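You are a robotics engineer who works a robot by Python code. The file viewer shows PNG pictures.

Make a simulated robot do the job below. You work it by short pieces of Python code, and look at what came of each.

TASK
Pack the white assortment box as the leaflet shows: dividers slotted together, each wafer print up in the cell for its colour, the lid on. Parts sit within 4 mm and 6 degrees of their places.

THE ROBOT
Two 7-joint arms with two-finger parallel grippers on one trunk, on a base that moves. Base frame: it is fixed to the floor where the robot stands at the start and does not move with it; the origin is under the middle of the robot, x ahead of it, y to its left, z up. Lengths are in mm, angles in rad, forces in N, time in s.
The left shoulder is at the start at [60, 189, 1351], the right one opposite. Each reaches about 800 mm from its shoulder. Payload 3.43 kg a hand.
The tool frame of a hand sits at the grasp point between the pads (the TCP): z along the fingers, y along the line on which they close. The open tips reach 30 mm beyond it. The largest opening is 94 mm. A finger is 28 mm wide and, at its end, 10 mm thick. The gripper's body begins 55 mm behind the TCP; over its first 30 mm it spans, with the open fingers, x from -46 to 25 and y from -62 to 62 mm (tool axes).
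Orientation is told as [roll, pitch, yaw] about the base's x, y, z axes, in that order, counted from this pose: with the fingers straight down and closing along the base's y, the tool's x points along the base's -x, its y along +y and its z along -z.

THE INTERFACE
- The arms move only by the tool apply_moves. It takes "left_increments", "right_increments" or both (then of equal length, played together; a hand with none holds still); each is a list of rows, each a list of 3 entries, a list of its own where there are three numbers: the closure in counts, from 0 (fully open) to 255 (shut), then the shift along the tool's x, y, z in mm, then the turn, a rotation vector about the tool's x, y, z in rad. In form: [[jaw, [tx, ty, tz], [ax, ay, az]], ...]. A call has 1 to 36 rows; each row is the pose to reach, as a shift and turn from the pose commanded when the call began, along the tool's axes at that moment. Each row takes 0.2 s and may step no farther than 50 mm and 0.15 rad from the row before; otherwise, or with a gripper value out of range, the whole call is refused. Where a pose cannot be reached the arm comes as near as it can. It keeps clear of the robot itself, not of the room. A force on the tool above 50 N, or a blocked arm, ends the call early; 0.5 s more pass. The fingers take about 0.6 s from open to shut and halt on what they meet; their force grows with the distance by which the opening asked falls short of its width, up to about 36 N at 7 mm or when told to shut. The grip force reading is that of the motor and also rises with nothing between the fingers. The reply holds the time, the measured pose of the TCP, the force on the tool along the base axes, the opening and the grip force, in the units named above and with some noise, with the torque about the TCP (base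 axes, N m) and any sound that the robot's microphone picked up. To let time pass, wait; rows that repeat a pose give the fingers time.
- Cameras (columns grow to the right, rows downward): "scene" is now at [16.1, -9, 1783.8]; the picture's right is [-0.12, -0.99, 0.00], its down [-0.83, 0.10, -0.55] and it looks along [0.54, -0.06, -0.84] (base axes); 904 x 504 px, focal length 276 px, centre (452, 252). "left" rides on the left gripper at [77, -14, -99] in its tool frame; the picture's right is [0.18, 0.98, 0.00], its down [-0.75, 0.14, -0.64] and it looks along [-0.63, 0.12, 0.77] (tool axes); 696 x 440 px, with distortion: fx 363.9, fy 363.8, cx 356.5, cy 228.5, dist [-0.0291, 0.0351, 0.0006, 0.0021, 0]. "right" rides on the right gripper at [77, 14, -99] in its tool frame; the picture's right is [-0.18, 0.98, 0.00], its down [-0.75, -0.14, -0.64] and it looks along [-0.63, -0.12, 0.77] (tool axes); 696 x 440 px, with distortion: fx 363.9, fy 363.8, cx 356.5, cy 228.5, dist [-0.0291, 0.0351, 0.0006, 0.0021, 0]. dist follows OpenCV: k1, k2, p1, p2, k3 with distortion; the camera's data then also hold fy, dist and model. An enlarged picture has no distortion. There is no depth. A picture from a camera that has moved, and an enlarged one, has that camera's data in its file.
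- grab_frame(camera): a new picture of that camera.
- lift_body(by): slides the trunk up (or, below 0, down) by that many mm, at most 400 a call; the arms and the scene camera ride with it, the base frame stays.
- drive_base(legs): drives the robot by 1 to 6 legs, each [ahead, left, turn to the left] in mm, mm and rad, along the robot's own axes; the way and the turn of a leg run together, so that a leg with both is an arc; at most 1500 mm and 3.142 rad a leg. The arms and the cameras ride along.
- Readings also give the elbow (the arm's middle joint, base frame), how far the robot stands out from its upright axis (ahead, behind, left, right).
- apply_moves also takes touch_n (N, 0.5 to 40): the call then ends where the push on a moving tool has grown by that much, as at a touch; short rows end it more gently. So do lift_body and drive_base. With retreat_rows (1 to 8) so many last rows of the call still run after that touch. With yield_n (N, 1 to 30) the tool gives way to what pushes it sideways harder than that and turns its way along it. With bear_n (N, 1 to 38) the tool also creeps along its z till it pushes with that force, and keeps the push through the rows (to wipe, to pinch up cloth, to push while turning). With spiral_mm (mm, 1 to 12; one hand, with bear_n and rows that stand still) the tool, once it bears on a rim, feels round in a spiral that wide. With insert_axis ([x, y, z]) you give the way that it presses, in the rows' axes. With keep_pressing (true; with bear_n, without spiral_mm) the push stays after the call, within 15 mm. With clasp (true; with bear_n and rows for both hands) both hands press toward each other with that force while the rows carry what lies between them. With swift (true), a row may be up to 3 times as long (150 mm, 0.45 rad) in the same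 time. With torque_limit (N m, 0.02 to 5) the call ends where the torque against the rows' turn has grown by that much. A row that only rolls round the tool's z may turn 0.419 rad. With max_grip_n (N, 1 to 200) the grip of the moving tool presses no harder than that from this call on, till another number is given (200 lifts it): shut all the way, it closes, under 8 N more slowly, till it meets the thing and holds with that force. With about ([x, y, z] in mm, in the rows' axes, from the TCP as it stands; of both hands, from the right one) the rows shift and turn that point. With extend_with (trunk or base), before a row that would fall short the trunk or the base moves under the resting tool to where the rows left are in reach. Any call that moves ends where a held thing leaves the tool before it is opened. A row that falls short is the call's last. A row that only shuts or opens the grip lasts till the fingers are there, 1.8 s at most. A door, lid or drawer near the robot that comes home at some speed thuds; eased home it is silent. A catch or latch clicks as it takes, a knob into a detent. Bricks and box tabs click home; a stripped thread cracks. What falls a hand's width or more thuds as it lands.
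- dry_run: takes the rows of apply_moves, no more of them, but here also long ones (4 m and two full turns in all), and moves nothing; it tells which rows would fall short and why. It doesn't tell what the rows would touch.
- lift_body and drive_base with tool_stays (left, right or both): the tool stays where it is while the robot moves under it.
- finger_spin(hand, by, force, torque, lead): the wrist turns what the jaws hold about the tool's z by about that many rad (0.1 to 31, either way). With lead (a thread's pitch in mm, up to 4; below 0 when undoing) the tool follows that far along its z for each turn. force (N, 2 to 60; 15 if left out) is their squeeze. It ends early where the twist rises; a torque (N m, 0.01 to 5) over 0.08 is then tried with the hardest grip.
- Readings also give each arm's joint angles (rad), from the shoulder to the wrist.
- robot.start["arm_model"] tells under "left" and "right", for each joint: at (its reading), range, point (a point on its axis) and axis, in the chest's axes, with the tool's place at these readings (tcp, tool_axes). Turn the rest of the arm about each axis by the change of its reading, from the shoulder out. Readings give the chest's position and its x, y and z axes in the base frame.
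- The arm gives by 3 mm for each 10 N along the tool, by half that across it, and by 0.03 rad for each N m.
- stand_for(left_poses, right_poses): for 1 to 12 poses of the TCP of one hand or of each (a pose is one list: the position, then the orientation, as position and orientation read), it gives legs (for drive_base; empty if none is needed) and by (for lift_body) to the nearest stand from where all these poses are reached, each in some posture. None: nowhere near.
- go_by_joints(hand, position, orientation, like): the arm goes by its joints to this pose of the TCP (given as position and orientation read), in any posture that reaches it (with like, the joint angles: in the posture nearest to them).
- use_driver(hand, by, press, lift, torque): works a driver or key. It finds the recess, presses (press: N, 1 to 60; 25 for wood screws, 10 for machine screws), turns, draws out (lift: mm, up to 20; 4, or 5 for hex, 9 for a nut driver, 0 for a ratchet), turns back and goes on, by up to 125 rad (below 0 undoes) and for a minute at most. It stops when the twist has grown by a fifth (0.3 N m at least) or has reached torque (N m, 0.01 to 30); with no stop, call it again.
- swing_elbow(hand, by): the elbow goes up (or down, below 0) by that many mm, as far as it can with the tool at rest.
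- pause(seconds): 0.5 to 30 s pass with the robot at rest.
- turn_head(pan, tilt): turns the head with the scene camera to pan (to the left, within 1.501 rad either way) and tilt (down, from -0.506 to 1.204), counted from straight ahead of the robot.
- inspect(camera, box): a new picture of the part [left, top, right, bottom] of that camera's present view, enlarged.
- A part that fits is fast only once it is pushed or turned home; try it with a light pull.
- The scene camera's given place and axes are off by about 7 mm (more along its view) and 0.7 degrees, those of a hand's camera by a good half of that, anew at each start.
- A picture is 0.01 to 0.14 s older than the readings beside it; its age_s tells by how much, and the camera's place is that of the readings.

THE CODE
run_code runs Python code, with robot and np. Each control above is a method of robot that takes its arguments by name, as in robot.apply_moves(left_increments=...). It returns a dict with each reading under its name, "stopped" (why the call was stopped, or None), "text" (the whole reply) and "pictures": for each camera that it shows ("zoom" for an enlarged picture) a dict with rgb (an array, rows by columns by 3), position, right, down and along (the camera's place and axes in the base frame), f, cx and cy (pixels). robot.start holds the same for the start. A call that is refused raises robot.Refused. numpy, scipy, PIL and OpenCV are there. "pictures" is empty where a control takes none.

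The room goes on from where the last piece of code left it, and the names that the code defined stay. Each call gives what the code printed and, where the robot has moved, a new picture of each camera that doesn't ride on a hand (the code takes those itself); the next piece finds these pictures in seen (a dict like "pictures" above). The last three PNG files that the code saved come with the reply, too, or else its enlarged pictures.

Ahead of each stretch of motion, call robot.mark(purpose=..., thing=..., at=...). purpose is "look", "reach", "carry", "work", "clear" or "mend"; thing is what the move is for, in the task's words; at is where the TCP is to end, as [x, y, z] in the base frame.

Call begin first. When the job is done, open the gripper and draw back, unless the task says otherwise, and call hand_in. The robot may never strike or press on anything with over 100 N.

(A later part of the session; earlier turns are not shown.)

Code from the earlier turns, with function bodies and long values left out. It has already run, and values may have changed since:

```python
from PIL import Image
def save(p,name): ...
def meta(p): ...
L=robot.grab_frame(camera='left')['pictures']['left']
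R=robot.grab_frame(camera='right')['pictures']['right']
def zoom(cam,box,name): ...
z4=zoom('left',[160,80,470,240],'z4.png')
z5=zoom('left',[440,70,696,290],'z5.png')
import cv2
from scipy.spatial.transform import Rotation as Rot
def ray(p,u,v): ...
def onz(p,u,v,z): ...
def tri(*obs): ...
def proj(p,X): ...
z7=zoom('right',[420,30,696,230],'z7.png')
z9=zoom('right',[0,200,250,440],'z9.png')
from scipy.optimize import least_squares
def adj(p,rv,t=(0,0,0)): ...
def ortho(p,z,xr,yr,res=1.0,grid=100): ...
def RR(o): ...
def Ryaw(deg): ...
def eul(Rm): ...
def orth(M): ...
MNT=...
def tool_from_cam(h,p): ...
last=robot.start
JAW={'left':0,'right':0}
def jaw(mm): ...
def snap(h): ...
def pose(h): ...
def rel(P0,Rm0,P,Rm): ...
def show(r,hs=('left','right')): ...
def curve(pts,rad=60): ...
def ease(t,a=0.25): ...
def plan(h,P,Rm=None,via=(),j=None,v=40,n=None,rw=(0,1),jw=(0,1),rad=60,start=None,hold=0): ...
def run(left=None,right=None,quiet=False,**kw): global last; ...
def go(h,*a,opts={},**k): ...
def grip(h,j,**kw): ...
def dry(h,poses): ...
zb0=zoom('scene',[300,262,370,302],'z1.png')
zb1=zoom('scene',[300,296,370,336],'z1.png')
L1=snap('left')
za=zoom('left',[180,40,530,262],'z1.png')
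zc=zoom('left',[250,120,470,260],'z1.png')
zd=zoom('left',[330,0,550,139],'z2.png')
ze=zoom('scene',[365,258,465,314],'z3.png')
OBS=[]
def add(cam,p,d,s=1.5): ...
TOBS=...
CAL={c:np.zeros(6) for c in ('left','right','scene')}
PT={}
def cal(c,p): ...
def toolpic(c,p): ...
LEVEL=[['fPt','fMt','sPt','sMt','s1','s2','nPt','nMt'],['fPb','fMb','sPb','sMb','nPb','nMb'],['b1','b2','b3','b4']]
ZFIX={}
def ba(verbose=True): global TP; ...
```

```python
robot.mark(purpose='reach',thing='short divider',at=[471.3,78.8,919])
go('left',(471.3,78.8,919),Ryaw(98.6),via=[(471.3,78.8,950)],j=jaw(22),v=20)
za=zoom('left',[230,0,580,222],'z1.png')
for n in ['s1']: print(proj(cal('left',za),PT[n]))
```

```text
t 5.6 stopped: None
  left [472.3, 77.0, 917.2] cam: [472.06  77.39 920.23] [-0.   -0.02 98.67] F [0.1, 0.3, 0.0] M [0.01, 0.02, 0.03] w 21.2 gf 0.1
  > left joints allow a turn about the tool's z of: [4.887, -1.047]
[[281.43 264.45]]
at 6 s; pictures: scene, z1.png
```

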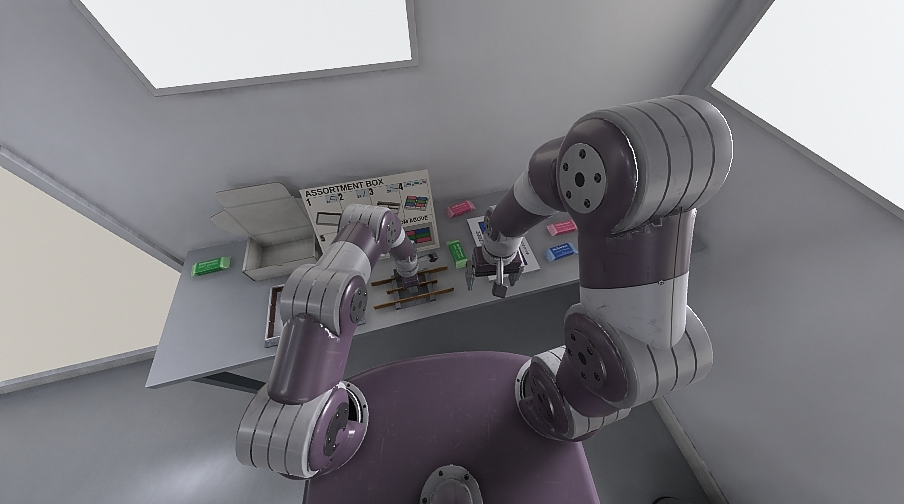

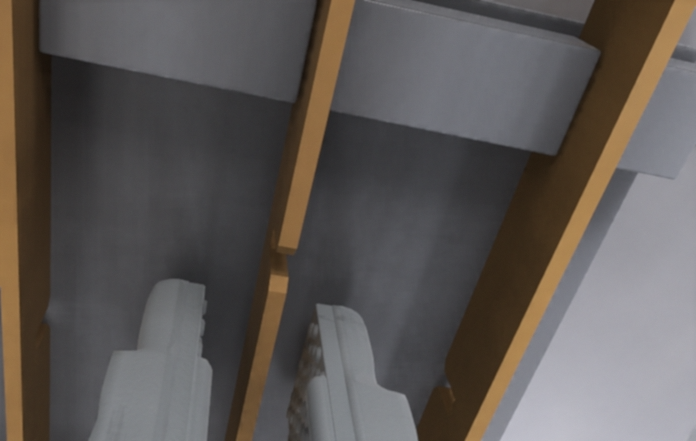

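```python
zs_a=za
grip('left',255)
zs_b=zoom('left',[230,0,580,222],'z1.png')
zoom('scene',[295,175,405,237],'z2.png');
zb2=zoom('scene',[250,278,320,354],'z3.png');
```

```text
t 6.2 stopped: None
  left [472.1, 76.8, 917.3] cam: [471.86  77.24 920.29] [ 0.07 -0.06 98.64] F [0.0, 0.4, 0.1] M [0.03, 0.02, -0.01] w 2.1 gf 36.1
  > left joints allow a turn about the tool's z of: [4.887, -1.047]
at 6 s; pictures: scene, z1.png, z2.png, z3.png
```

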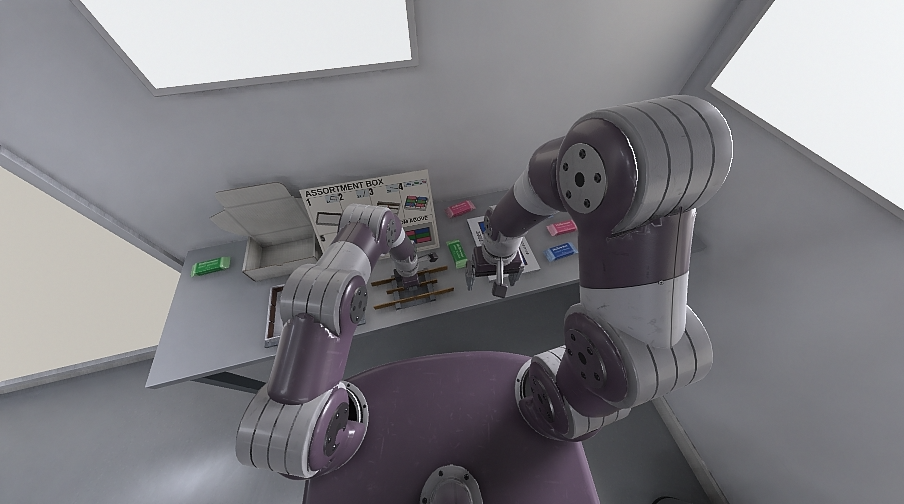

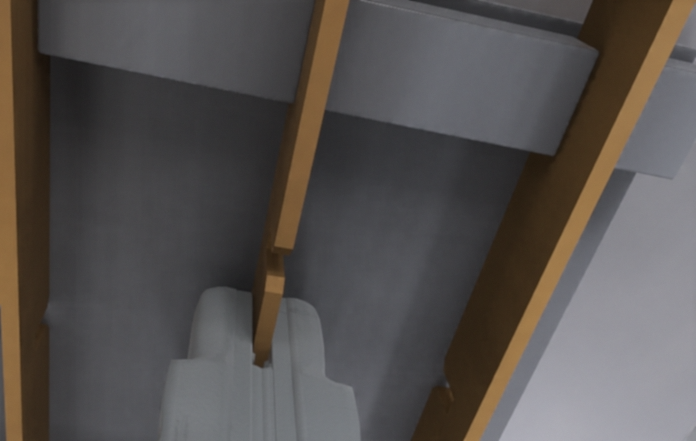

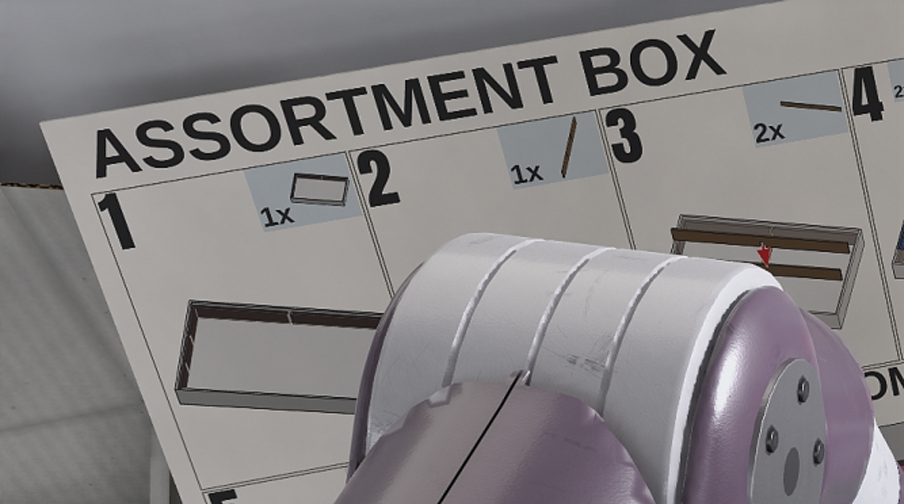

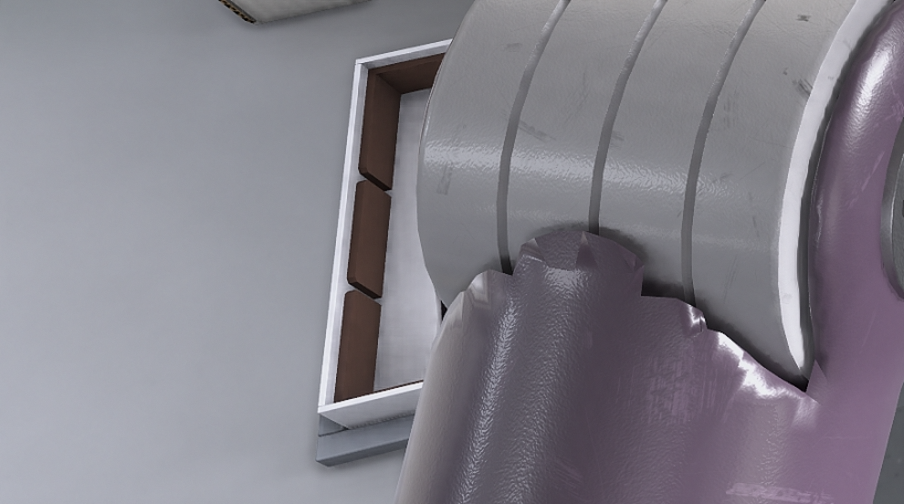

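```python
AM=robot.start['arm_model']
def fk(h,r):
    m=AM[h]; q=np.array(r[h+'_joint angles'])-m['at']; P=np.array(m['tcp'],float); Rm=np.array(m['tool_axes'],float).T
    for i in range(6,-1,-1):
        a=np.array(m['axis'][i]); Q=Rot.from_rotvec(a/np.linalg.norm(a)*q[i]).as_matrix(); o=np.array(m['point'][i]); P=o+Q@(P-o); Rm=Q@Rm
    C=orth(np.array(r['chest axes']).T); return np.array(r['chest position'])+C@P,orth(C@Rm)
show(last)
for r in (robot.start,last):
    for h in ('left','right'):
        P,Rm=fk(h,r); print(h,P,np.degrees(eul(Rm)),r[h+'_position'],np.degrees(r[h+'_orientation']),r['chest position'],r['robot x, y, heading'])
R1=snap('right')
def shift(a,b,box):
    g=lambda p:cv2.cvtColor(np.asarray(p['rgb']).astype(np.uint8),cv2.COLOR_RGB2GRAY)[box[1]:box[3],box[0]:box[2]].astype(np.float32)
    return cv2.phaseCorrelate(g(a),g(b),cv2.createHanningWindow((box[2]-box[0],box[3]-box[1]),cv2.CV_32F))
print(shift(R,R1,(255,150,460,290)), shift(zs_a,zs_b,(400,0,696,440)))
# box points
add('scene',zb0,dict(BFR=(699,85),LFR=(683,122),GFR=(688,168),gF=(228,268)))
add('scene',zb2,dict(BFL=(356,59),BNL=(318,411),GFL=(401,93),gL2=(389,191),gL1=(380,299)))
add('left',z5,dict(BFL=(612,391),GFL=(577,349),gF=(382,347),gL2=(631,283),BNR=(263,101)))
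for n in ['BFL','GFL','gF','gL2']: print(n,tri(*[(cal(o[0],o[1]),o[3],o[4]) for o in OBS if o[2]==n]))
save(zb1,'z1.png')
```

```text
t 6.2 stopped: None
  left [472.1, 76.8, 917.3] cam: [471.86  77.24 920.29] [ 0.07 -0.06 98.64] F [0.0, 0.4, 0.1] M [0.03, 0.02, -0.01] w 2.1 gf 36.1
  right [322.0, -138.2, 1196.6] cam: [ 321.88 -139.37 1198.41] [-0.08  0.08  0.04] F [1.1, -1.0, 0.3] M [-0.01, -0.01, 0.01] w 94.1 gf 0.1
  > left joints allow a turn about the tool's z of: [4.887, -1.047]
left [ 335.08  100.28 1150.23] [-0.06 -0.07 -0.07] [335.5, 100.2, 1149.0] [-0.17  0.    0.  ] [1.6, 0.1, 1350.5] [-2.9, 0.3, -0.0]
right [ 320.37 -138.49 1197.95] [-0.01  0.03 -0.  ] [321.8, -138.0, 1196.3] [0.06 0.06 0.11] [1.6, 0.1, 1350.5] [-2.9, 0.3, -0.0]
left [471.41  77.97 919.04] [ 0.07  0.01 98.59] [472.1, 76.8, 917.3] [ 0.11  0.   98.72] [3.3, -0.2, 1350.0] [-2.9, 0.3, -0.0]
right [ 322.07 -138.75 1198.14] [ 0.02 -0.    0.11] [322.0, -138.2, 1196.6] [0.06 0.06 0.11] [3.3, -0.2, 1350.0] [-2.9, 0.3, -0.0]
((0.045410513164029, 0.002002313937367717), 0.9387190074587064) ((-1.5264776045334543, 0.02149019887860959), 0.7064781252260561)
BFL (array([513.16, 564.23, 915.56]), [0.2, 0.2])
GFL (array([507.2 , 556.64, 883.46]), [0.5, 0.5])
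gF (array([524.5 , 419.36, 889.09]), [0.1, 0.1])
gL2 (array([450.16, 548.78, 884.87]), [0.3, 0.3])
at 6 s; pictures: z1.png
```

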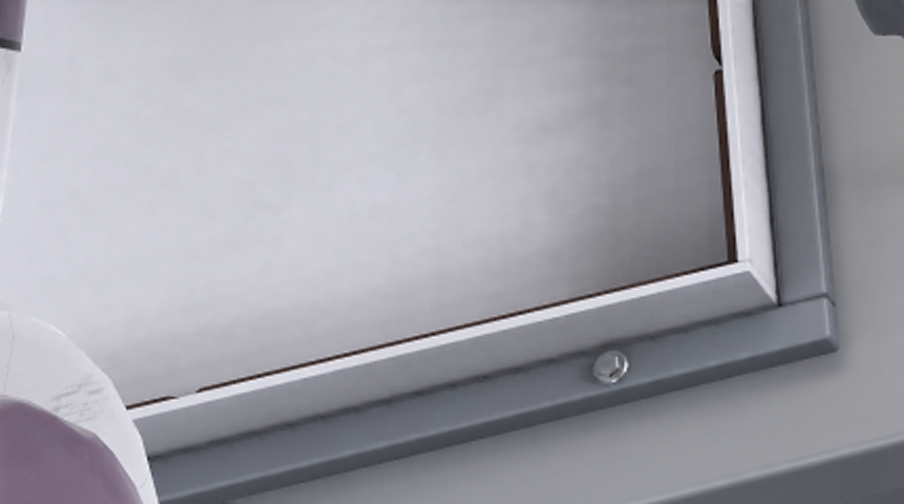

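```python
add('scene',zb1,dict(BNR=(750,268)))
for o in OBS:
    if o[2][0]=='B': print(o[0],o[2],onz(cal(o[0],o[1]),o[3],o[4],914))
    if o[2][0] in 'Gg': print(o[0],o[2],onz(cal(o[0],o[1]),o[3],o[4],882))
print('near groove',onz(cal('scene',zb1),185,394,906), 'far groove', onz(cal('scene',zb0),196,218,906))
def meas(h):
    a=[tool_from_cam(h,robot.grab_frame(camera=h)['pictures'][h]),(np.array(last[h+'_position']),RR(last[h+'_orientation'])),fk(h,last)]
    return np.mean([x[0] for x in a],0),orth(np.mean([x[1] for x in a],0))
for h in ('left','right'): P,Rm=meas(h); print(h,P,np.degrees(eul(Rm)))
```

```text
scene BFR [555.66 282.61 914.  ]
scene GFR [547.32 294.24 882.  ]
scene gF [528.44 422.78 882.  ]
scene BFL [513.82 565.27 914.  ]
scene BNL [327.72 537.48 914.  ]
scene GFL [508.6  557.58 882.  ]
scene gL2 [451.91 550.63 882.  ]
scene gL1 [393.17 541.35 882.  ]
left BFL [514.61 566.51 914.  ]
left GFL [507.57 558.36 882.  ]
left gF [529.84 425.86 882.  ]
left gL2 [451.31 552.26 882.  ]
left BNR [369.57 253.65 914.  ]
scene BNR [369.67 254.45 914.  ]
near groove [354.78 397.34 906.  ] far groove [531.96 422.69 906.  ]
left [471.79  77.34 918.88] [ 0.08 -0.02 98.65]
right [ 321.98 -138.77 1197.72] [-0.    0.04  0.09]
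at 6 s; pictures: none, as the robot has not moved
```

```python
CMD={'left':(np.array([471.5,77.8,918.6]),Ryaw(98.63)),'right':(np.array([321.5,-138.7,1197.6]),Ryaw(0.05))}
def pose(h): return CMD[h][0].copy(),CMD[h][1].copy()
def fix(h,p):
    if h=='scene': return p
    q=dict(p); P,Rm=CMD[h]; q['raw']=tool_from_cam(h,p); q['position']=P+Rm@MNT[h][0]; q['right'],q['down'],q['along']=(Rm@MNT[h][1]).T; q['tool']=(P.copy(),Rm.copy()); return q
def snap(h,name=None):
    p=fix(h,robot.grab_frame(camera=h)['pictures'][h])
    if name: save(p,name)
    return p
def zoom(cam,box,name=None):
    z=fix(cam,robot.inspect(camera=cam,box=[int(b) for b in box])['pictures']['zoom'])
    if name: save(z,name)
    return z
def show(r,hs=('left','right')):
    print('t',r['time_s'],'stopped:',r['stopped'],'chest',r.get('chest position'))
    for h in hs:
        P,Rm=meas(h)
        print(' ',h,'cmd',CMD[h][0],np.degrees(eul(CMD[h][1])),'meas',P,np.degrees(eul(Rm)),'F',r[h+'_wrist_force'],'M',r[h+'_moment'],'w',r[h+'_grip_width'],'gf',r[h+'_gripper_force'])
    known=('time_s','left_','right_','trunk travel','robot x','stands out','chest ','head pan')
    for l in r['text'].split('\n'):
        if l.strip() and not l.startswith(known): print('  >',l)
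def run(left=None,right=None,quiet=False,**kw):
    global last
    a={}
    if left and right:
        n=max(len(left),len(right)); left=left+[left[-1]]*(n-len(left)); right=right+[right[-1]]*(n-len(right))
    if left: a['left_increments']=left
    if right: a['right_increments']=right
    before={h:meas(h) for h in CMD}
    last=robot.apply_moves(**a,**kw)
    odd=last['stopped'] is not None or any(k in kw for k in ('bear_n','yield_n','about','extend_with'))
    for h,rows in (('left',left),('right',right)):
        if not rows: continue
        JAW[h]=rows[-1][0]; P,Rm=CMD[h]; m=meas(h)
        new=(P+Rm@np.array(rows[-1][1]),Rm@Rot.from_rotvec(rows[-1][2]).as_matrix())
        if odd: new=(P+m[0]-before[h][0],m[1]@before[h][1].T@Rm)
        elif np.linalg.norm(new[0]-m[0])>4: print('!! off the commanded pose',h,new[0]-m[0])
        CMD[h]=new
    if not quiet: show(last,[h for h,x in (('left',left),('right',right)) if x])
    return last
BC=np.array([441.7,410.0]); BY=8.5
robot.mark(purpose='carry',thing='short divider',at=[440.7,410,919])
go('left',(440.7,409.8,985),Ryaw(BY),via=[(471.5,77.8,1000),(444,370,1005)],rw=(0.25,1),rad=45,n=20)
L2=snap('left','l1.png'); za=zoom('left',[0,0,696,440],'z1.png')
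zb=zoom('scene',[255,250,385,350],'z2.png')
```

```text
t 10.9 stopped: None chest [2.3, 0.8, 1350.0]
  left cmd [440.7 409.8 985. ] [0.  0.  8.5] meas [440.27 410.07 983.59] [-0.04  0.05  8.59] F [0.1, 0.3, 0.2] M [-0.02, 0.02, -0.02] w 2.1 gf 35.9
  > left joints allow a turn about the tool's z of: [2.618, -3.316]
at 11 s; pictures: scene, l1.png, z1.png, z2.png
```

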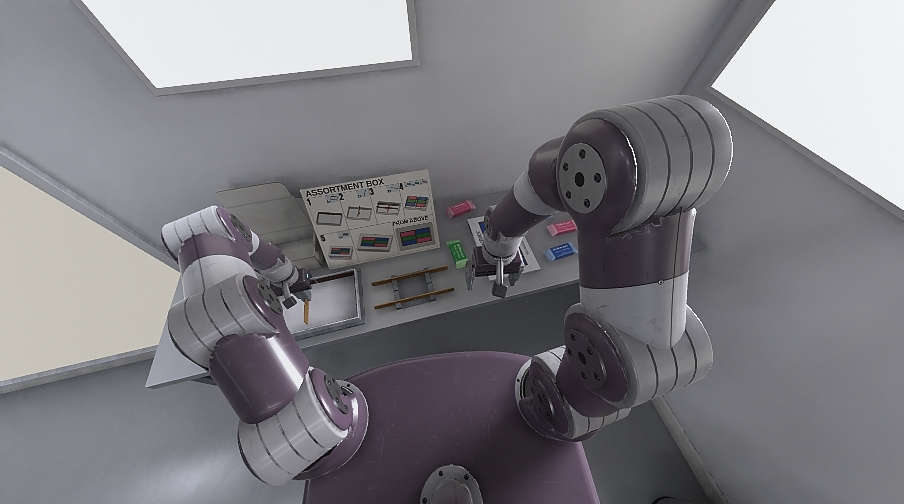

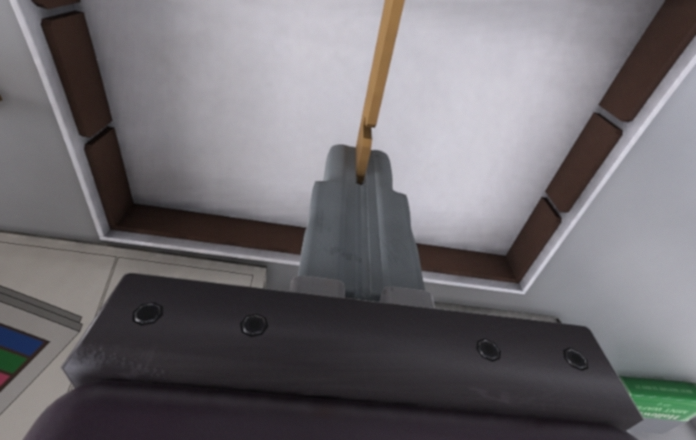

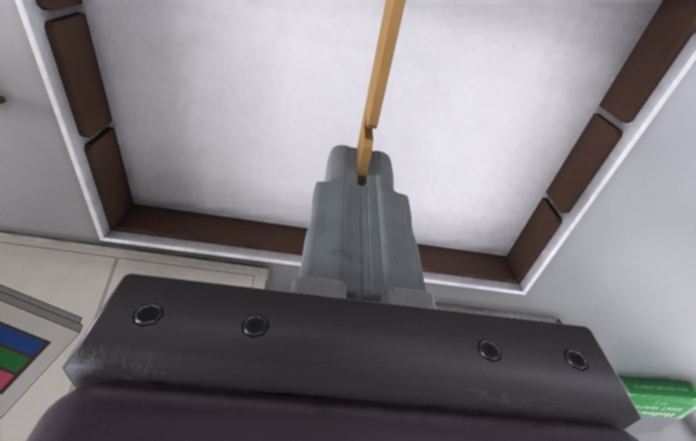

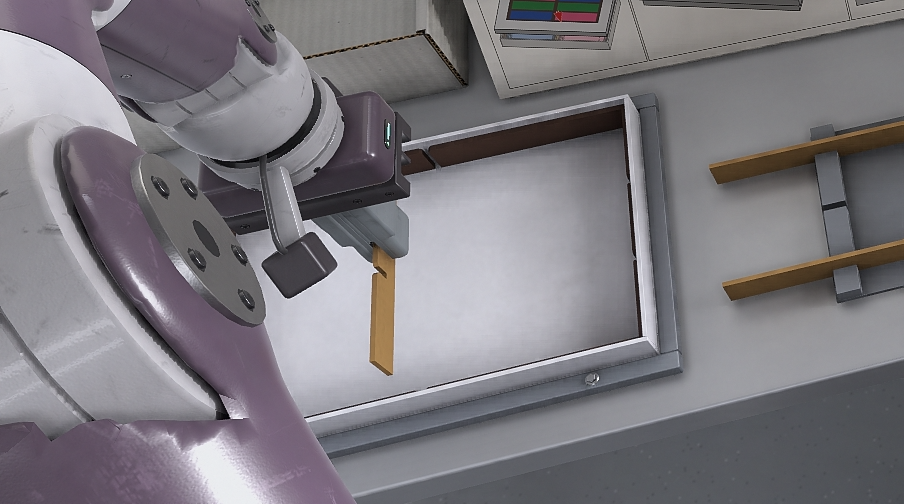

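```python
zoom('scene',[295,165,445,272],'z1.png')
zh1=zoom('left',[0,0,250,260],'z2.png')
zh2=zoom('left',[470,70,696,305],'z3.png')
```

```text
at 11 s; pictures: z1.png, z2.png, z3.png
```

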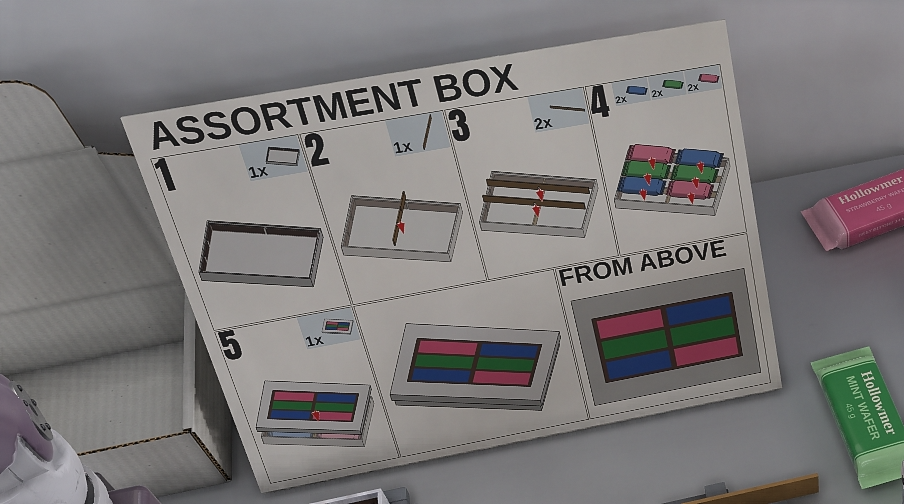

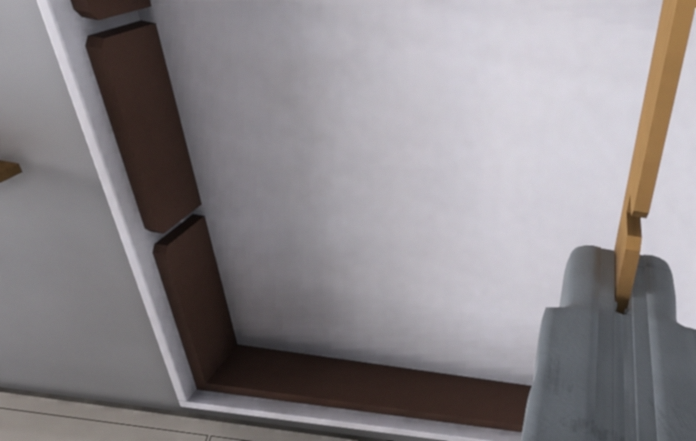

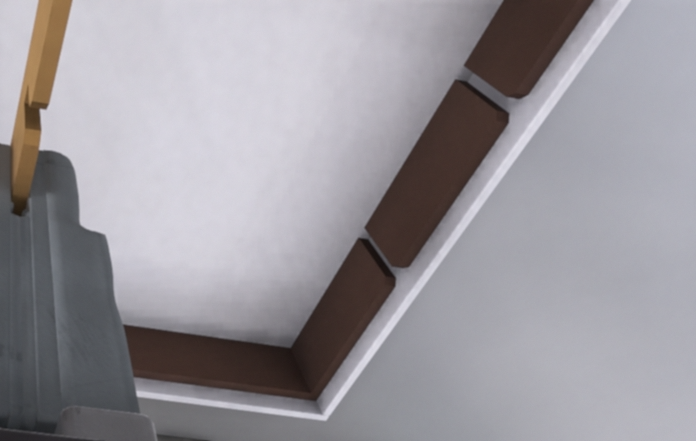

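```python
def setpose(h,p,P,Rm):
    p['position']=np.array(P)+Rm@MNT[h][0]; p['right'],p['down'],p['along']=(Rm@MNT[h][1]).T
for p in (L,z4,z5): setpose('left',p,(335.2,100.0,1150.0),RR(np.radians([-0.08,-0.02,-0.02])))
for p in (L1,zc,zd): setpose('left',p,(477.5,79.8,984.9),RR(np.radians([-0.1,-0.05,99.25])))
for p in (zs_a,zs_b): setpose('left',p,(471.5,77.8,918.6),Ryaw(98.63))
for p in (R,z7,z9): setpose('right',p,*CMD['right'])
add('left',zh1,dict(BFR=(180,406),GFR=(238,344),gR2=(203.5,211.5),gR1=(154,15),fPt=(0,178)))
OBS.pop()
add('left',zh2,dict(BFL=(326,420),GFL=(291,347),gL2=(362,232),gL1=(460,72)))
add('left',zs_a,dict(s1=(284,261),b2=(675,177)),2)
TOBS+=[('left',zs_a,'tip',1,-1,21.6,205,286,1.5),('left',zs_a,'tip',1,1,21.6,316,304,1.5)]
LEVEL+=[['BFR','BFL','BNL','BNR'],['GFR','GFL','gF','gL1','gL2','gR1','gR2']]; LEVEL[0].append('LFR')
ba()
o,d=ray(cal('left',toolpic('left',zs_b)),280,260); print('slot in tool',o-d*o[1]/d[1], o+d*(918.6-PT['s1'][2]-o[2])/d[2])
```

```text
left [ 0.36 -0.3   0.48] [ 1.37 -0.56 -2.91] +- [0.11 0.06 0.09] [0.22 0.56 0.94]
right [ 0.23 -0.13  0.19] [ 1.45 -2.49  1.28] +- [0.13 0.08 0.09] [0.26 0.57 0.94]
scene [ 0.34  0.1  -0.19] [-2.31 -0.45 10.44] +- [0.23 0.17 0.08] [2.79 3.82 2.28]
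tool [ 13.93  29.86   0.66  23.51 -62.52  39.91  21.91]
BFL [516.18 561.63 916.18] [0.97 0.99 1.26]
BFR [555.96 279.85 916.15] [0.74 0.45 1.24]
BNL [330.61 534.07 916.16] [1.06 1.15 1.27]
BNR [370.71 252.49 916.16] [0.67 0.59 1.27]
GFL [507.26 550.03 889.31] [0.95 1.02 1.38]
GFR [544.31 289.21 889.38] [0.8  0.53 1.36]
LFR [549.53 286.34 906.95] [0.65 0.57 1.11]
b1 [416.74   1.89 893.37] [0.44 0.38 1.04]
b2 [414.17  17.52 893.44] [0.43 0.37 1.03]
b3 [399.94 121.09 893.36] [0.58 0.51 1.05]
b4 [397.74 136.55 893.38] [0.55 0.51 1.05]
fMb [533.94 -53.04 883.06] [1.07 0.7  1.51]
fMt [535.85 -53.03 906.94] [0.82 0.67 1.11]
fPb [494.8  221.35 883.06] [0.83 0.73 1.5 ]
fPt [495.77 221.39 906.94] [0.63 0.55 1.11]
gF [526.67 416.83 889.34] [0.87 0.77 1.38]
gL1 [394.3  534.58 889.32] [0.57 0.9  1.38]
gL2 [451.49 542.86 889.31] [0.75 0.98 1.37]
gR1 [431.67 272.72 889.33] [0.68 0.72 1.38]
gR2 [489.24 280.63 889.33] [0.95 0.75 1.38]
nMb [445.14 -66.22 883.08] [0.81 0.63 1.51]
nMt [446.5  -65.53 906.95] [0.65 0.57 1.11]
nPb [405.55 208.54 883.05] [0.64 0.71 1.5 ]
nPt [406.93 208.83 906.95] [0.63 0.57 1.11]
nS [425.23  71.57 893.49] [1.   0.63 2.24]
pM [416.59   0.17 880.88] [0.98 0.5  2.22]
pP [397.1  137.93 880.95] [0.82 0.69 2.03]
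s1 [475.59  48.4  906.95] [0.27 0.37 1.09]
s2 [467.16 106.79 906.88] [0.31 0.5  1.1 ]
sMb [482.77 -11.49 883.06] [1.01 0.74 1.51]
sMt [484.63 -11.44 906.95] [0.81 0.71 1.11]
sPb [457.17 167.01 883.05] [0.75 0.61 1.5 ]
sPt [458.19 167.4  907.  ] [0.33 0.45 1.09]
rms 0.6558608660098021
  out scene ('b1', 634, 372, 1.5) [ 0.06 -2.25]
  out right ('s1', 310, 257, 1.5) [-1.92 -1.27]
  out right ('s2', 430, 221, 1.5) [-1.94 -0.03]
  out left ('s2', 339, 175, 1.5) [-0.25  2.67]
slot in tool [29.71  0.   11.98] [29.85 -0.04 11.65]
at 11 s; pictures: none, as the robot has not moved
```

```python
BY=8.2
robot.mark(purpose='carry',thing='short divider',at=[443.5,407.5,923])
go('left',(443.5,407.5,956),Ryaw(BY),v=12)
zh3=zoom('left',[0,0,280,330],'z1.png')
zh4=zoom('left',[440,80,696,345],'z2.png')
zs1=zoom('scene',[290,300,350,340],'z3.png')
```

```text
t 12.2 stopped: None chest [2.4, 0.7, 1350.0]
  left cmd [443.5 407.5 956. ] [0.  0.  8.2] meas [442.33 408.   954.9 ] [-0.17  0.19  8.12] F [-0.3, -0.1, -0.2] M [0.05, -0.02, 0.01] w 2.1 gf 36.0
  > left joints allow a turn about the tool's z of: [2.618, -3.316]
at 12 s; pictures: scene, z1.png, z2.png, z3.png
```

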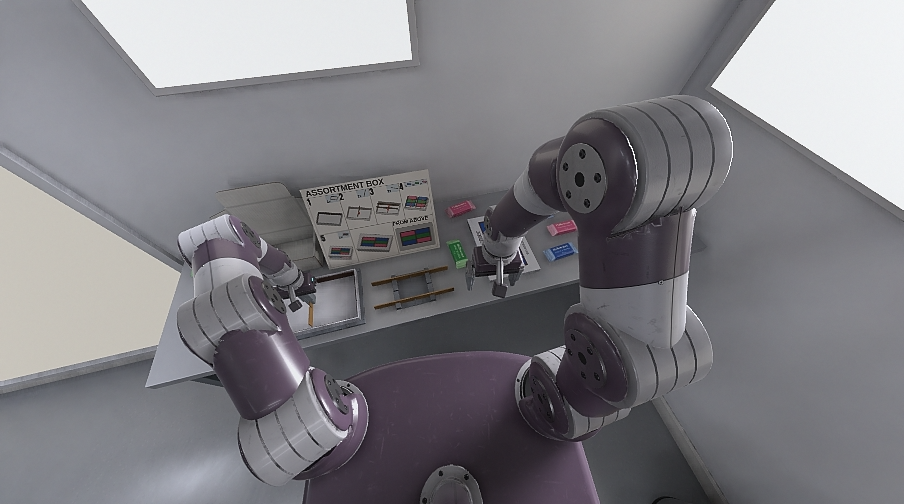

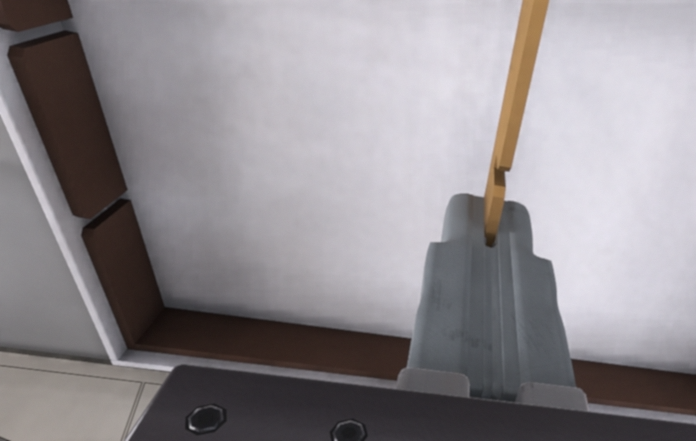

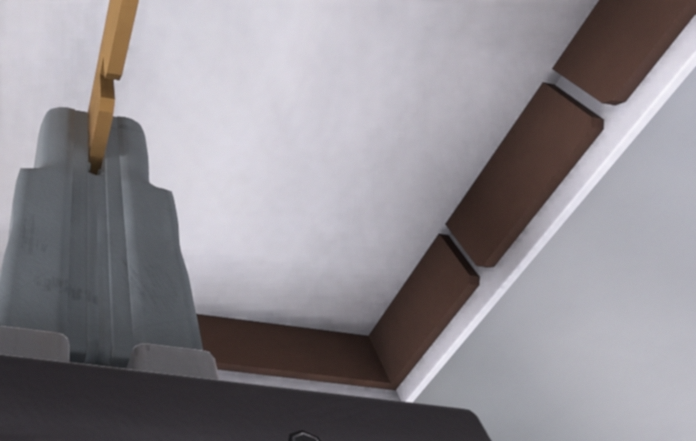

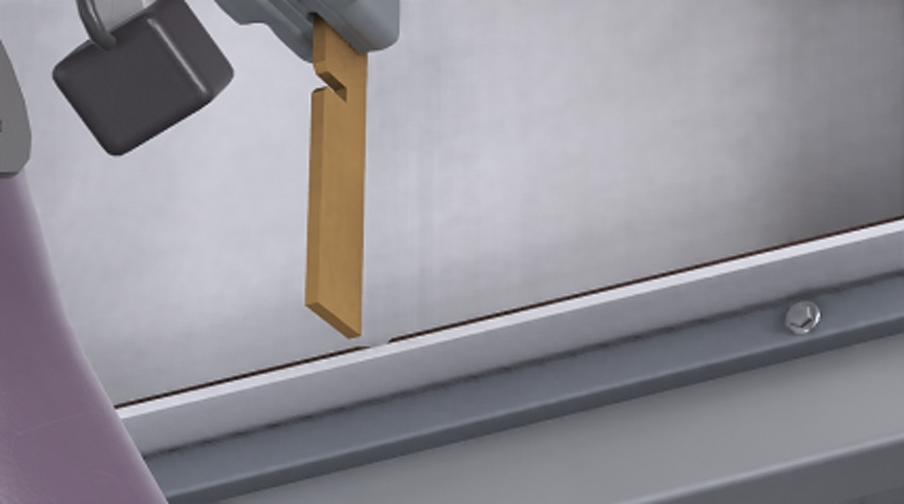

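```python
LEVEL[0].remove('LFR')
add('left',zh3,dict(BFR=(112,363),GFR=(165,306),gR2=(129,194.5),gR1=(75.5,25.5),WFR=(128,348)))
add('left',zh4,dict(GFL=(369,335),gL2=(442.5,228.5),gL1=(548,75.5),WFL=(396,389)))
add('left',zh1,dict(WFR=(197,389))); add('left',zh2,dict(WFL=(316,401)))
add('scene',zb0,dict(WFR=(692,109))); add('scene',zb2,dict(WFL=(368,69)))
OBS[:]=[o for o in OBS if o[2]!='LFR']; LEVEL.append(['WFR','WFL'])
ba([n for n in list(PT)+['WFR','WFL'] if n[0] in 'BGgW'])
def intool(h,X): return CMD[h][1].T@(np.array(X)-CMD[h][0])
for o in OBS:
    if o[1] is zh3 or o[1] is zh4: print(o[2],intool('left',onz(cal('left',o[1]),o[3],o[4],PT[o[2]][2])),intool('left',PT[o[2]]))
def fromtool(h,X): return CMD[h][0]+np.atleast_2d(X)@CMD[h][1].T
print(proj(cal('scene',zs1),fromtool('left',[(90.9,0,11.8),(90.9,0,35.8),(29.8,0,11.8)])))
```

```text
left [ 0.35 -0.32  0.49] [ 1.42 -0.58 -3.01] +- [0.1  0.06 0.08] [0.21 0.55 0.93]
right [ 0.23 -0.14  0.2 ] [ 1.44 -2.5   1.19] +- [0.13 0.08 0.09] [0.25 0.57 0.93]
scene [ 0.38  0.07 -0.17] [-1.72  0.28 10.25] +- [0.22 0.17 0.08] [2.67 3.77 2.24]
tool [ 13.95  29.85   0.67  23.62 -62.62  39.88  21.89]
BFL [516.41 561.83 916.09] [0.91 0.9  1.19]
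BFR [556.18 279.89 916.07] [0.68 0.42 1.17]
BNL [330.73 534.24 916.08] [1.03 1.12 1.2 ]
BNR [370.79 252.5  916.07] [0.64 0.58 1.2 ]
GFL [507.65 550.68 888.74] [0.89 0.91 1.3 ]
GFR [544.67 289.04 888.84] [0.8  0.55 1.28]
WFL [513.25 558.04 910.12] [0.91 0.86 1.22]
WFR [551.98 283.24 910.09] [0.69 0.42 1.2 ]
gF [527.22 417.24 888.77] [0.84 0.72 1.3 ]
gL1 [394.57 534.74 888.73] [0.51 0.85 1.3 ]
gL2 [451.8  543.11 888.74] [0.69 0.91 1.3 ]
gR1 [432.06 272.57 888.76] [0.65 0.67 1.3 ]
gR2 [489.38 280.47 888.76] [0.84 0.68 1.3 ]
rms 0.6620562397757122
  out scene ('b1', 634, 372, 1.5) [ 0.   -2.26]
  out right ('s1', 310, 257, 1.5) [-1.92 -1.28]
  out right ('s2', 430, 221, 1.5) [-1.95 -0.03]
  out left ('s2', 339, 175, 1.5) [-0.24  2.63]
  out scene ('GFR', 688, 168, 1.5) [1.82 0.59]
BFR [ -93.44 -142.15   39.93] [ -93.33 -142.38   39.93]
GFR [ -82.94 -131.81   67.16] [ -83.24 -131.68   67.16]
gR2 [ -27.06 -131.95   67.24] [ -27.29 -132.28   67.24]
gR1 [  30.22 -131.71   67.24] [  30.57 -131.92   67.24]
WFR [ -89.75 -138.03   45.91] [ -89.65 -138.47   45.91]
GFL [-83.77 132.75  67.26] [-83.92 132.57  67.26]
gL2 [-27.41 132.5   67.26] [-27.56 133.04  67.26]
gL1 [ 30.22 132.21  67.27] [ 30.29 132.91  67.27]
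WFL [-90.42 139.21  45.88] [-90.51 139.05  45.88]
[[313.47 309.4 ]
 [354.67 341.44]
 [318.44  81.11]]
at 12 s; pictures: none, as the robot has not moved
```

```python
T=fromtool('left',(0.6,0.3,0))[0]; print(T)
robot.mark(purpose='carry',thing='short divider',at=[T[0],T[1],924])
go('left',(T[0],T[1],919),Ryaw(8.15),via=[(T[0],T[1],953)],n=9,rad=1,rw=(0,0.25),opts=dict(touch_n=4))
zs2=zoom('scene',[290,300,350,340],'z3.png'); snap('left','l1.png');
```

```text
[442.86 407.71 956.  ]
t 13.8 stopped: stopped in row 6 (left hand): the force on the tool changed by as much as was asked; the commanded pose now lies on the row's line, as far along as the tool got chest [2.2, 0.7, 1350.0]
  left cmd [442.57 407.08 942.8 ] [0.02 0.09 8.22] meas [441.4  407.58 941.7 ] [-0.15  0.27  8.13] F [0.3, 0.4, -1.1] M [-0.04, 0.01, 0.0] w 2.1 gf 36.0
  > left joints allow a turn about the tool's z of: [2.618, -3.316]
  > stopped in row 6 (left hand): the force on the tool changed by as much as was asked; the commanded pose now lies on the row's line, as far along as the tool got
at 14 s; pictures: scene, z3.png, l1.png
```

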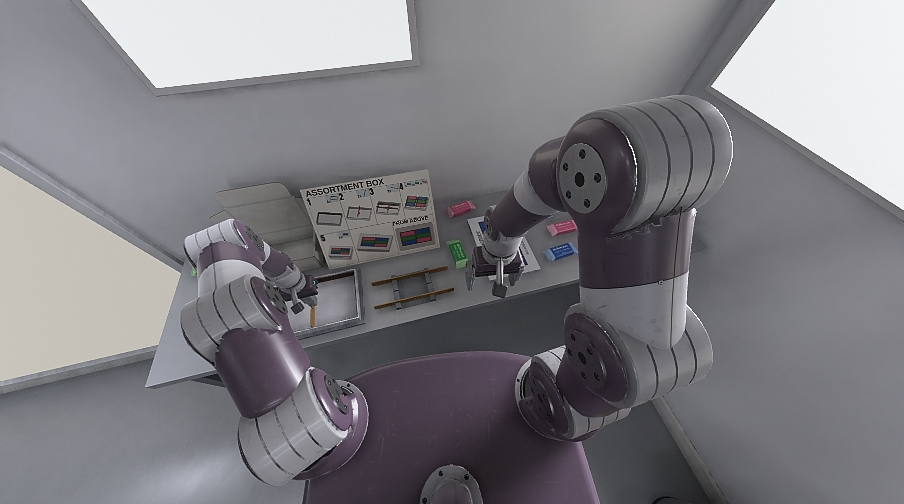

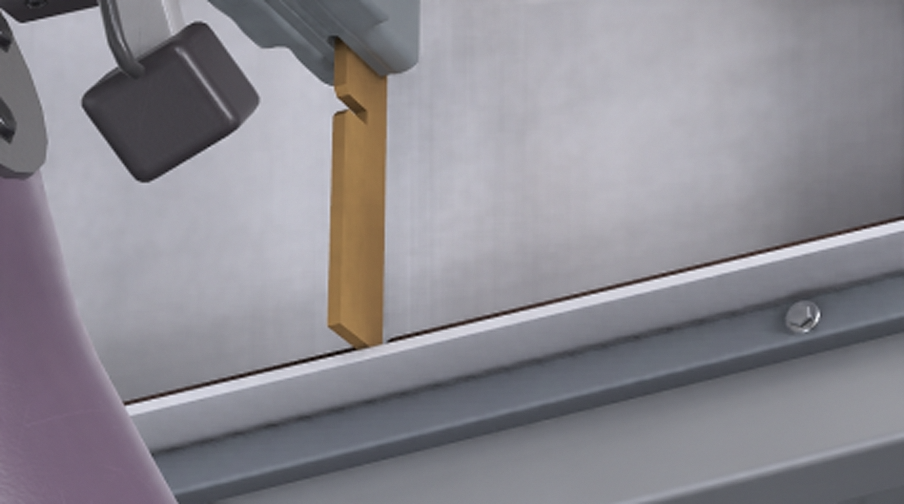

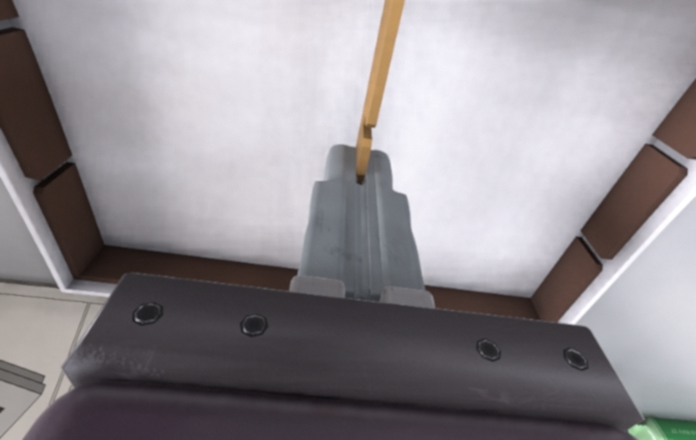

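```python
CMD['left']=(np.array([T[0],T[1],942.8]),Ryaw(8.15))
robot.mark(purpose='work',thing='short divider',at=[T[0],T[1],924])
go('left',(T[0],T[1]-0.3,919),via=[(T[0],T[1]-0.3,941.5)],n=10,rad=1,opts=dict(touch_n=7))
zs2=zoom('scene',[290,300,350,340],'z3.png'); snap('left','l1.png');
```

```text
t 16.0 stopped: None chest [2.0, 0.5, 1350.1]
  left cmd [442.86 407.41 919.  ] [0.   0.   8.15] meas [442.39 406.56 918.33] [-0.12 -0.06  8.16] F [-0.6, 0.2, 2.3] M [0.03, -0.18, 0.01] w 2.1 gf 36.2
  > left joints allow a turn about the tool's z of: [2.618, -3.316]
at 16 s; pictures: scene, z3.png, l1.png
```

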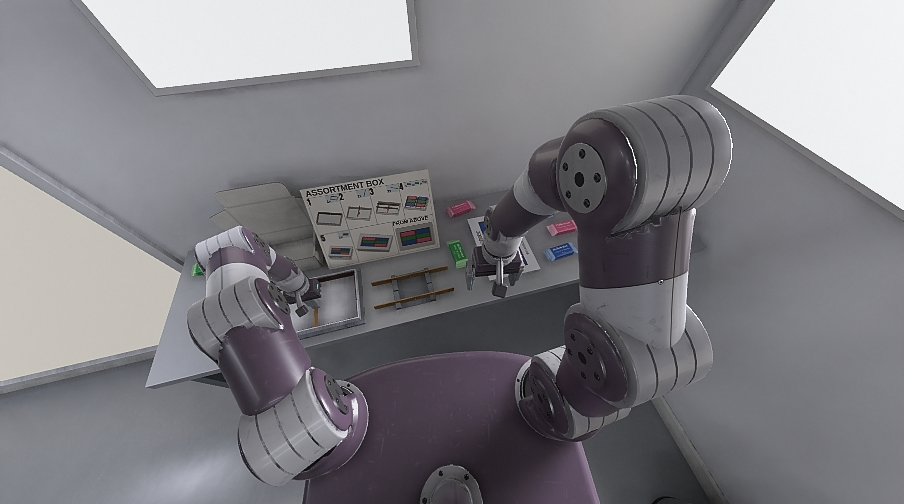

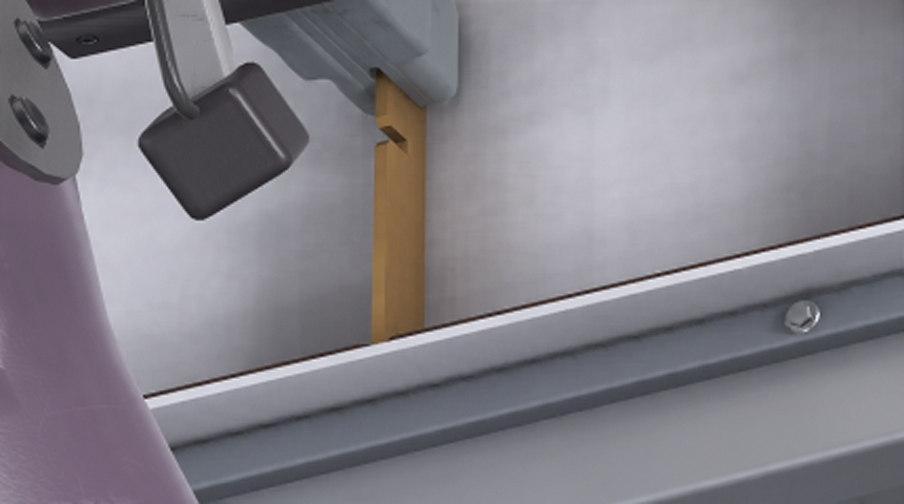

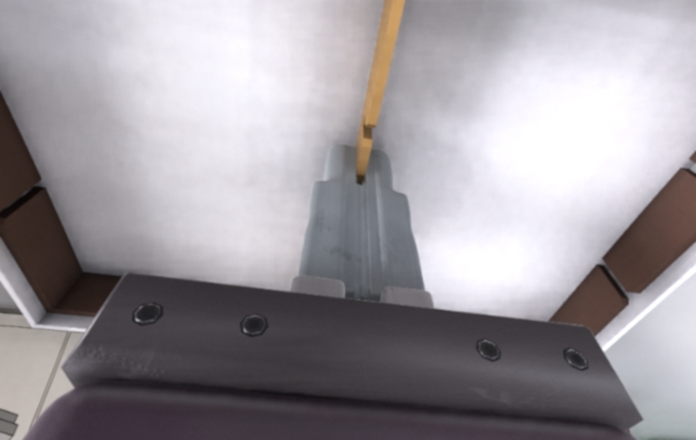

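```python
go('left',(T[0],T[1]-0.3,914),n=4,opts=dict(touch_n=7))
zs2=zoom('scene',[290,300,350,340],'z3.png'); L3=snap('left','l1.png');
print(proj(cal('left',L3),np.array([PT[n] for n in ['BFR','GFR','gR2','gL2']])))
```

```text
t 17.2 stopped: stopped in row 3 (left hand): the force on the tool changed by as much as was asked; the commanded pose now lies on the row's line, as far along as the tool got chest [2.4, 0.7, 1349.9]
  left cmd [443.21 408.64 919.42] [-0.02  0.04  8.03] meas [442.73 407.79 918.75] [-0.13 -0.02  8.04] F [0.7, -0.2, 0.9] M [0.0, -0.13, -0.04] w 2.1 gf 36.4
  > left joints allow a turn about the tool's z of: [2.618, -3.316]
  > stopped in row 3 (left hand): the force on the tool changed by as much as was asked; the commanded pose now lies on the row's line, as far along as the tool got
[[ 28.33 328.35]
 [ 80.57 274.69]
 [ 38.17 186.02]
 [601.33 261.25]]
at 17 s; pictures: scene, z3.png, l1.png
```

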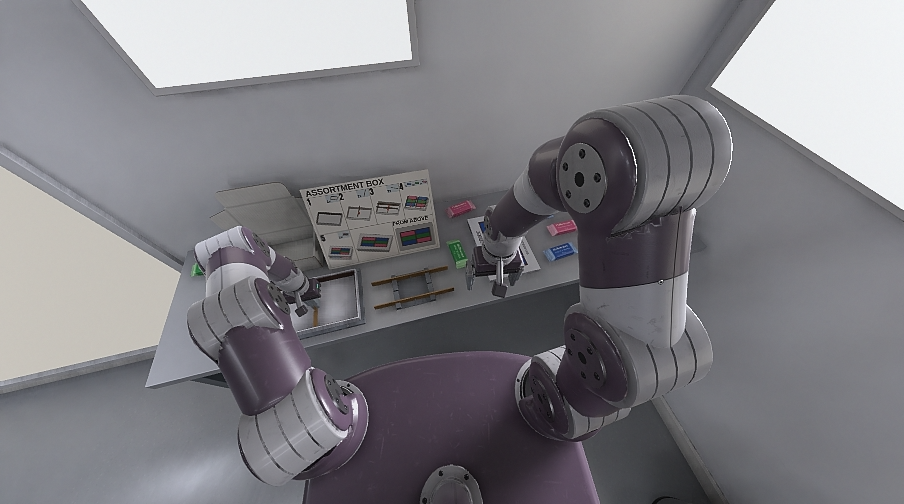

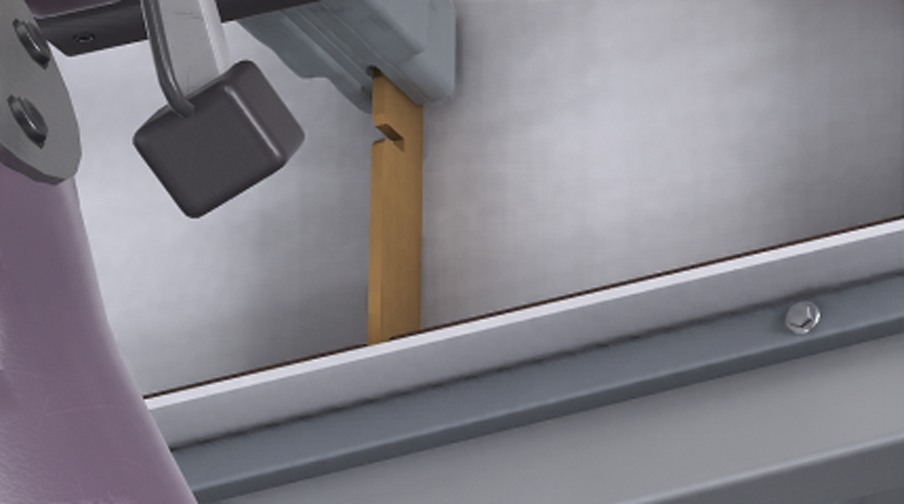

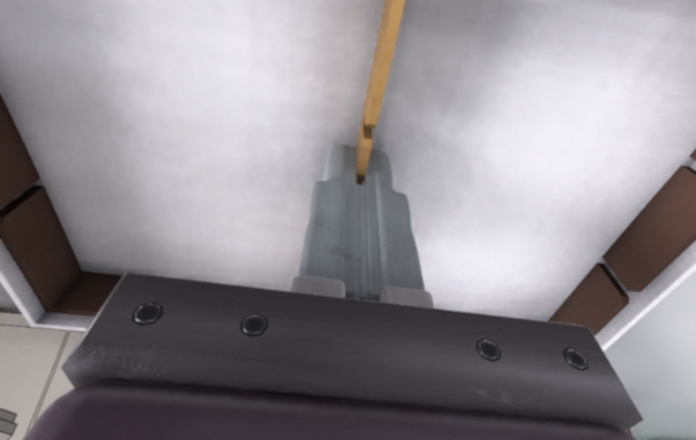

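```python
def fix(h,p):
    if h=='scene': return p
    q=dict(p); P,Rm=meas(h); q['position']=P+Rm@MNT[h][0]; q['right'],q['down'],q['along']=(Rm@MNT[h][1]).T; q['tool']=(P.copy(),Rm.copy()); return q
for p in (zh1,zh2): setpose('left',p,(440.3,410.0,983.8),RR(np.radians([-0.04,0.05,8.59])))
for p in (zh3,zh4): setpose('left',p,(442.5,407.9,955.0),RR(np.radians([-0.15,0.16,8.12])))
CMD['left']=(np.array([T[0],T[1]-0.3,919.0]),Ryaw(8.15))
robot.mark(purpose='clear',thing='short divider',at=[443,407,975])
grip('left',jaw(24),quiet=True)
robot.mark(purpose='reach',thing='long divider',at=[511.8,111.9,919])
go('left',(511.8,111.9,919.5),Ryaw(98.3),via=[(443,407,990),(511.8,111.9,990)],rw=(0.15,0.8),rad=35,n=22)
zl1=zoom('left',[230,0,580,222],'z1.png')
zs3=zoom('scene',[255,250,385,350],'z2.png')
```

```text
t 23.3 stopped: None chest [1.3, 0.2, 1350.0]
  left cmd [511.8 111.9 919.5] [ 0.   0.  98.3] meas [509.23 112.22 919.09] [ 0.01 -0.06 98.15] F [0.1, 0.6, -0.5] M [-0.01, 0.0, 0.02] w 24.3 gf 0.2
  > left joints allow a turn about the tool's z of: [4.887, -1.047]
at 23 s; pictures: scene, z1.png, z2.png
```

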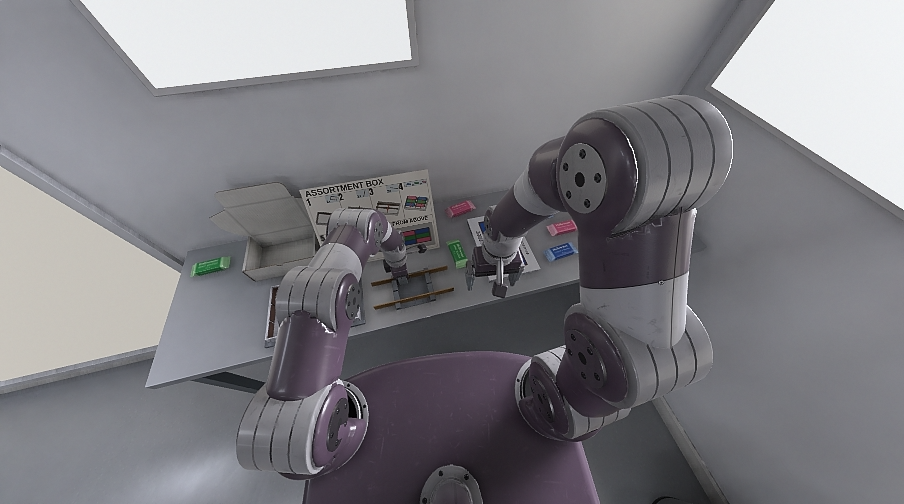

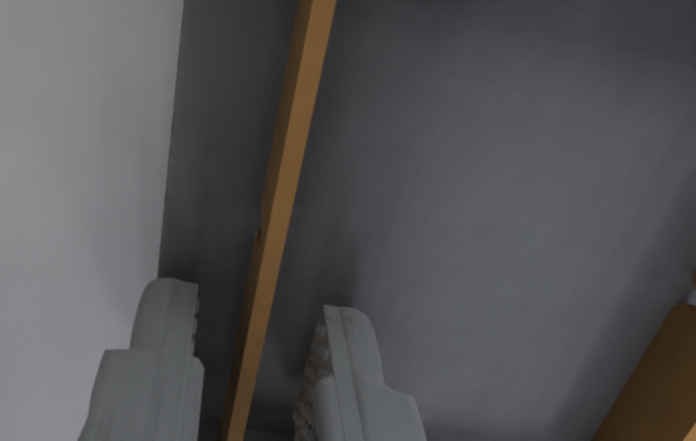

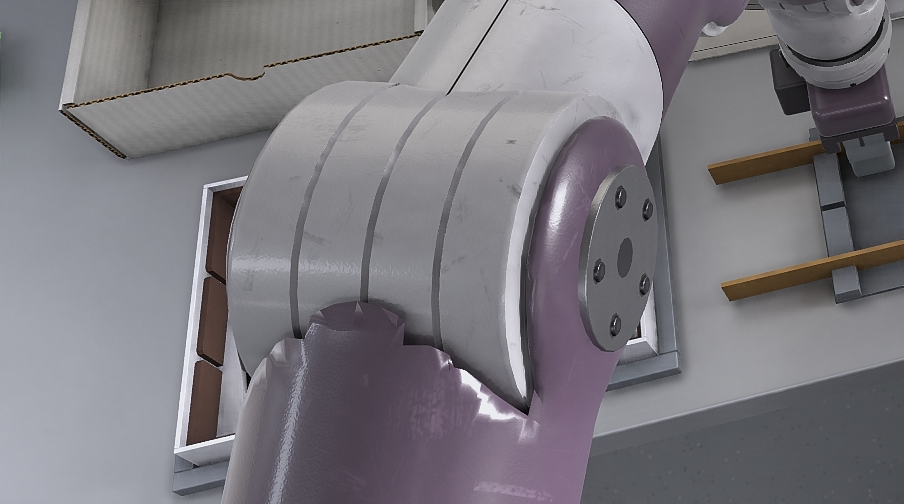

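```python
run(left=[[jaw(16),[0,-1.4,0],[0,0,0]],[255,[0,-1.4,0],[0,0,0]]])
zl2=zoom('left',[320,70,430,150],'z1.png')
a=np.asarray(zl2['rgb']).astype(float); Image.fromarray(np.clip(a*1.8,0,255).astype(np.uint8)).save('z1.png')
zs4=zoom('scene',[365,258,465,314],'z2.png')
zr1=zoom('right',[420,30,696,230],'z3.png')
```

```text
t 23.8 stopped: None chest [1.4, 0.2, 1350.0]
  left cmd [513.19 112.1  919.5 ] [ 0.   0.  98.3] meas [511.37 112.13 918.87] [ 0.07 -0.05 98.14] F [0.2, 0.4, -0.1] M [-0.02, 0.05, 0.01] w 2.3 gf 36.1
  > left joints allow a turn about the tool's z of: [4.887, -1.047]
at 24 s; pictures: scene, z1.png, z2.png, z3.png
```

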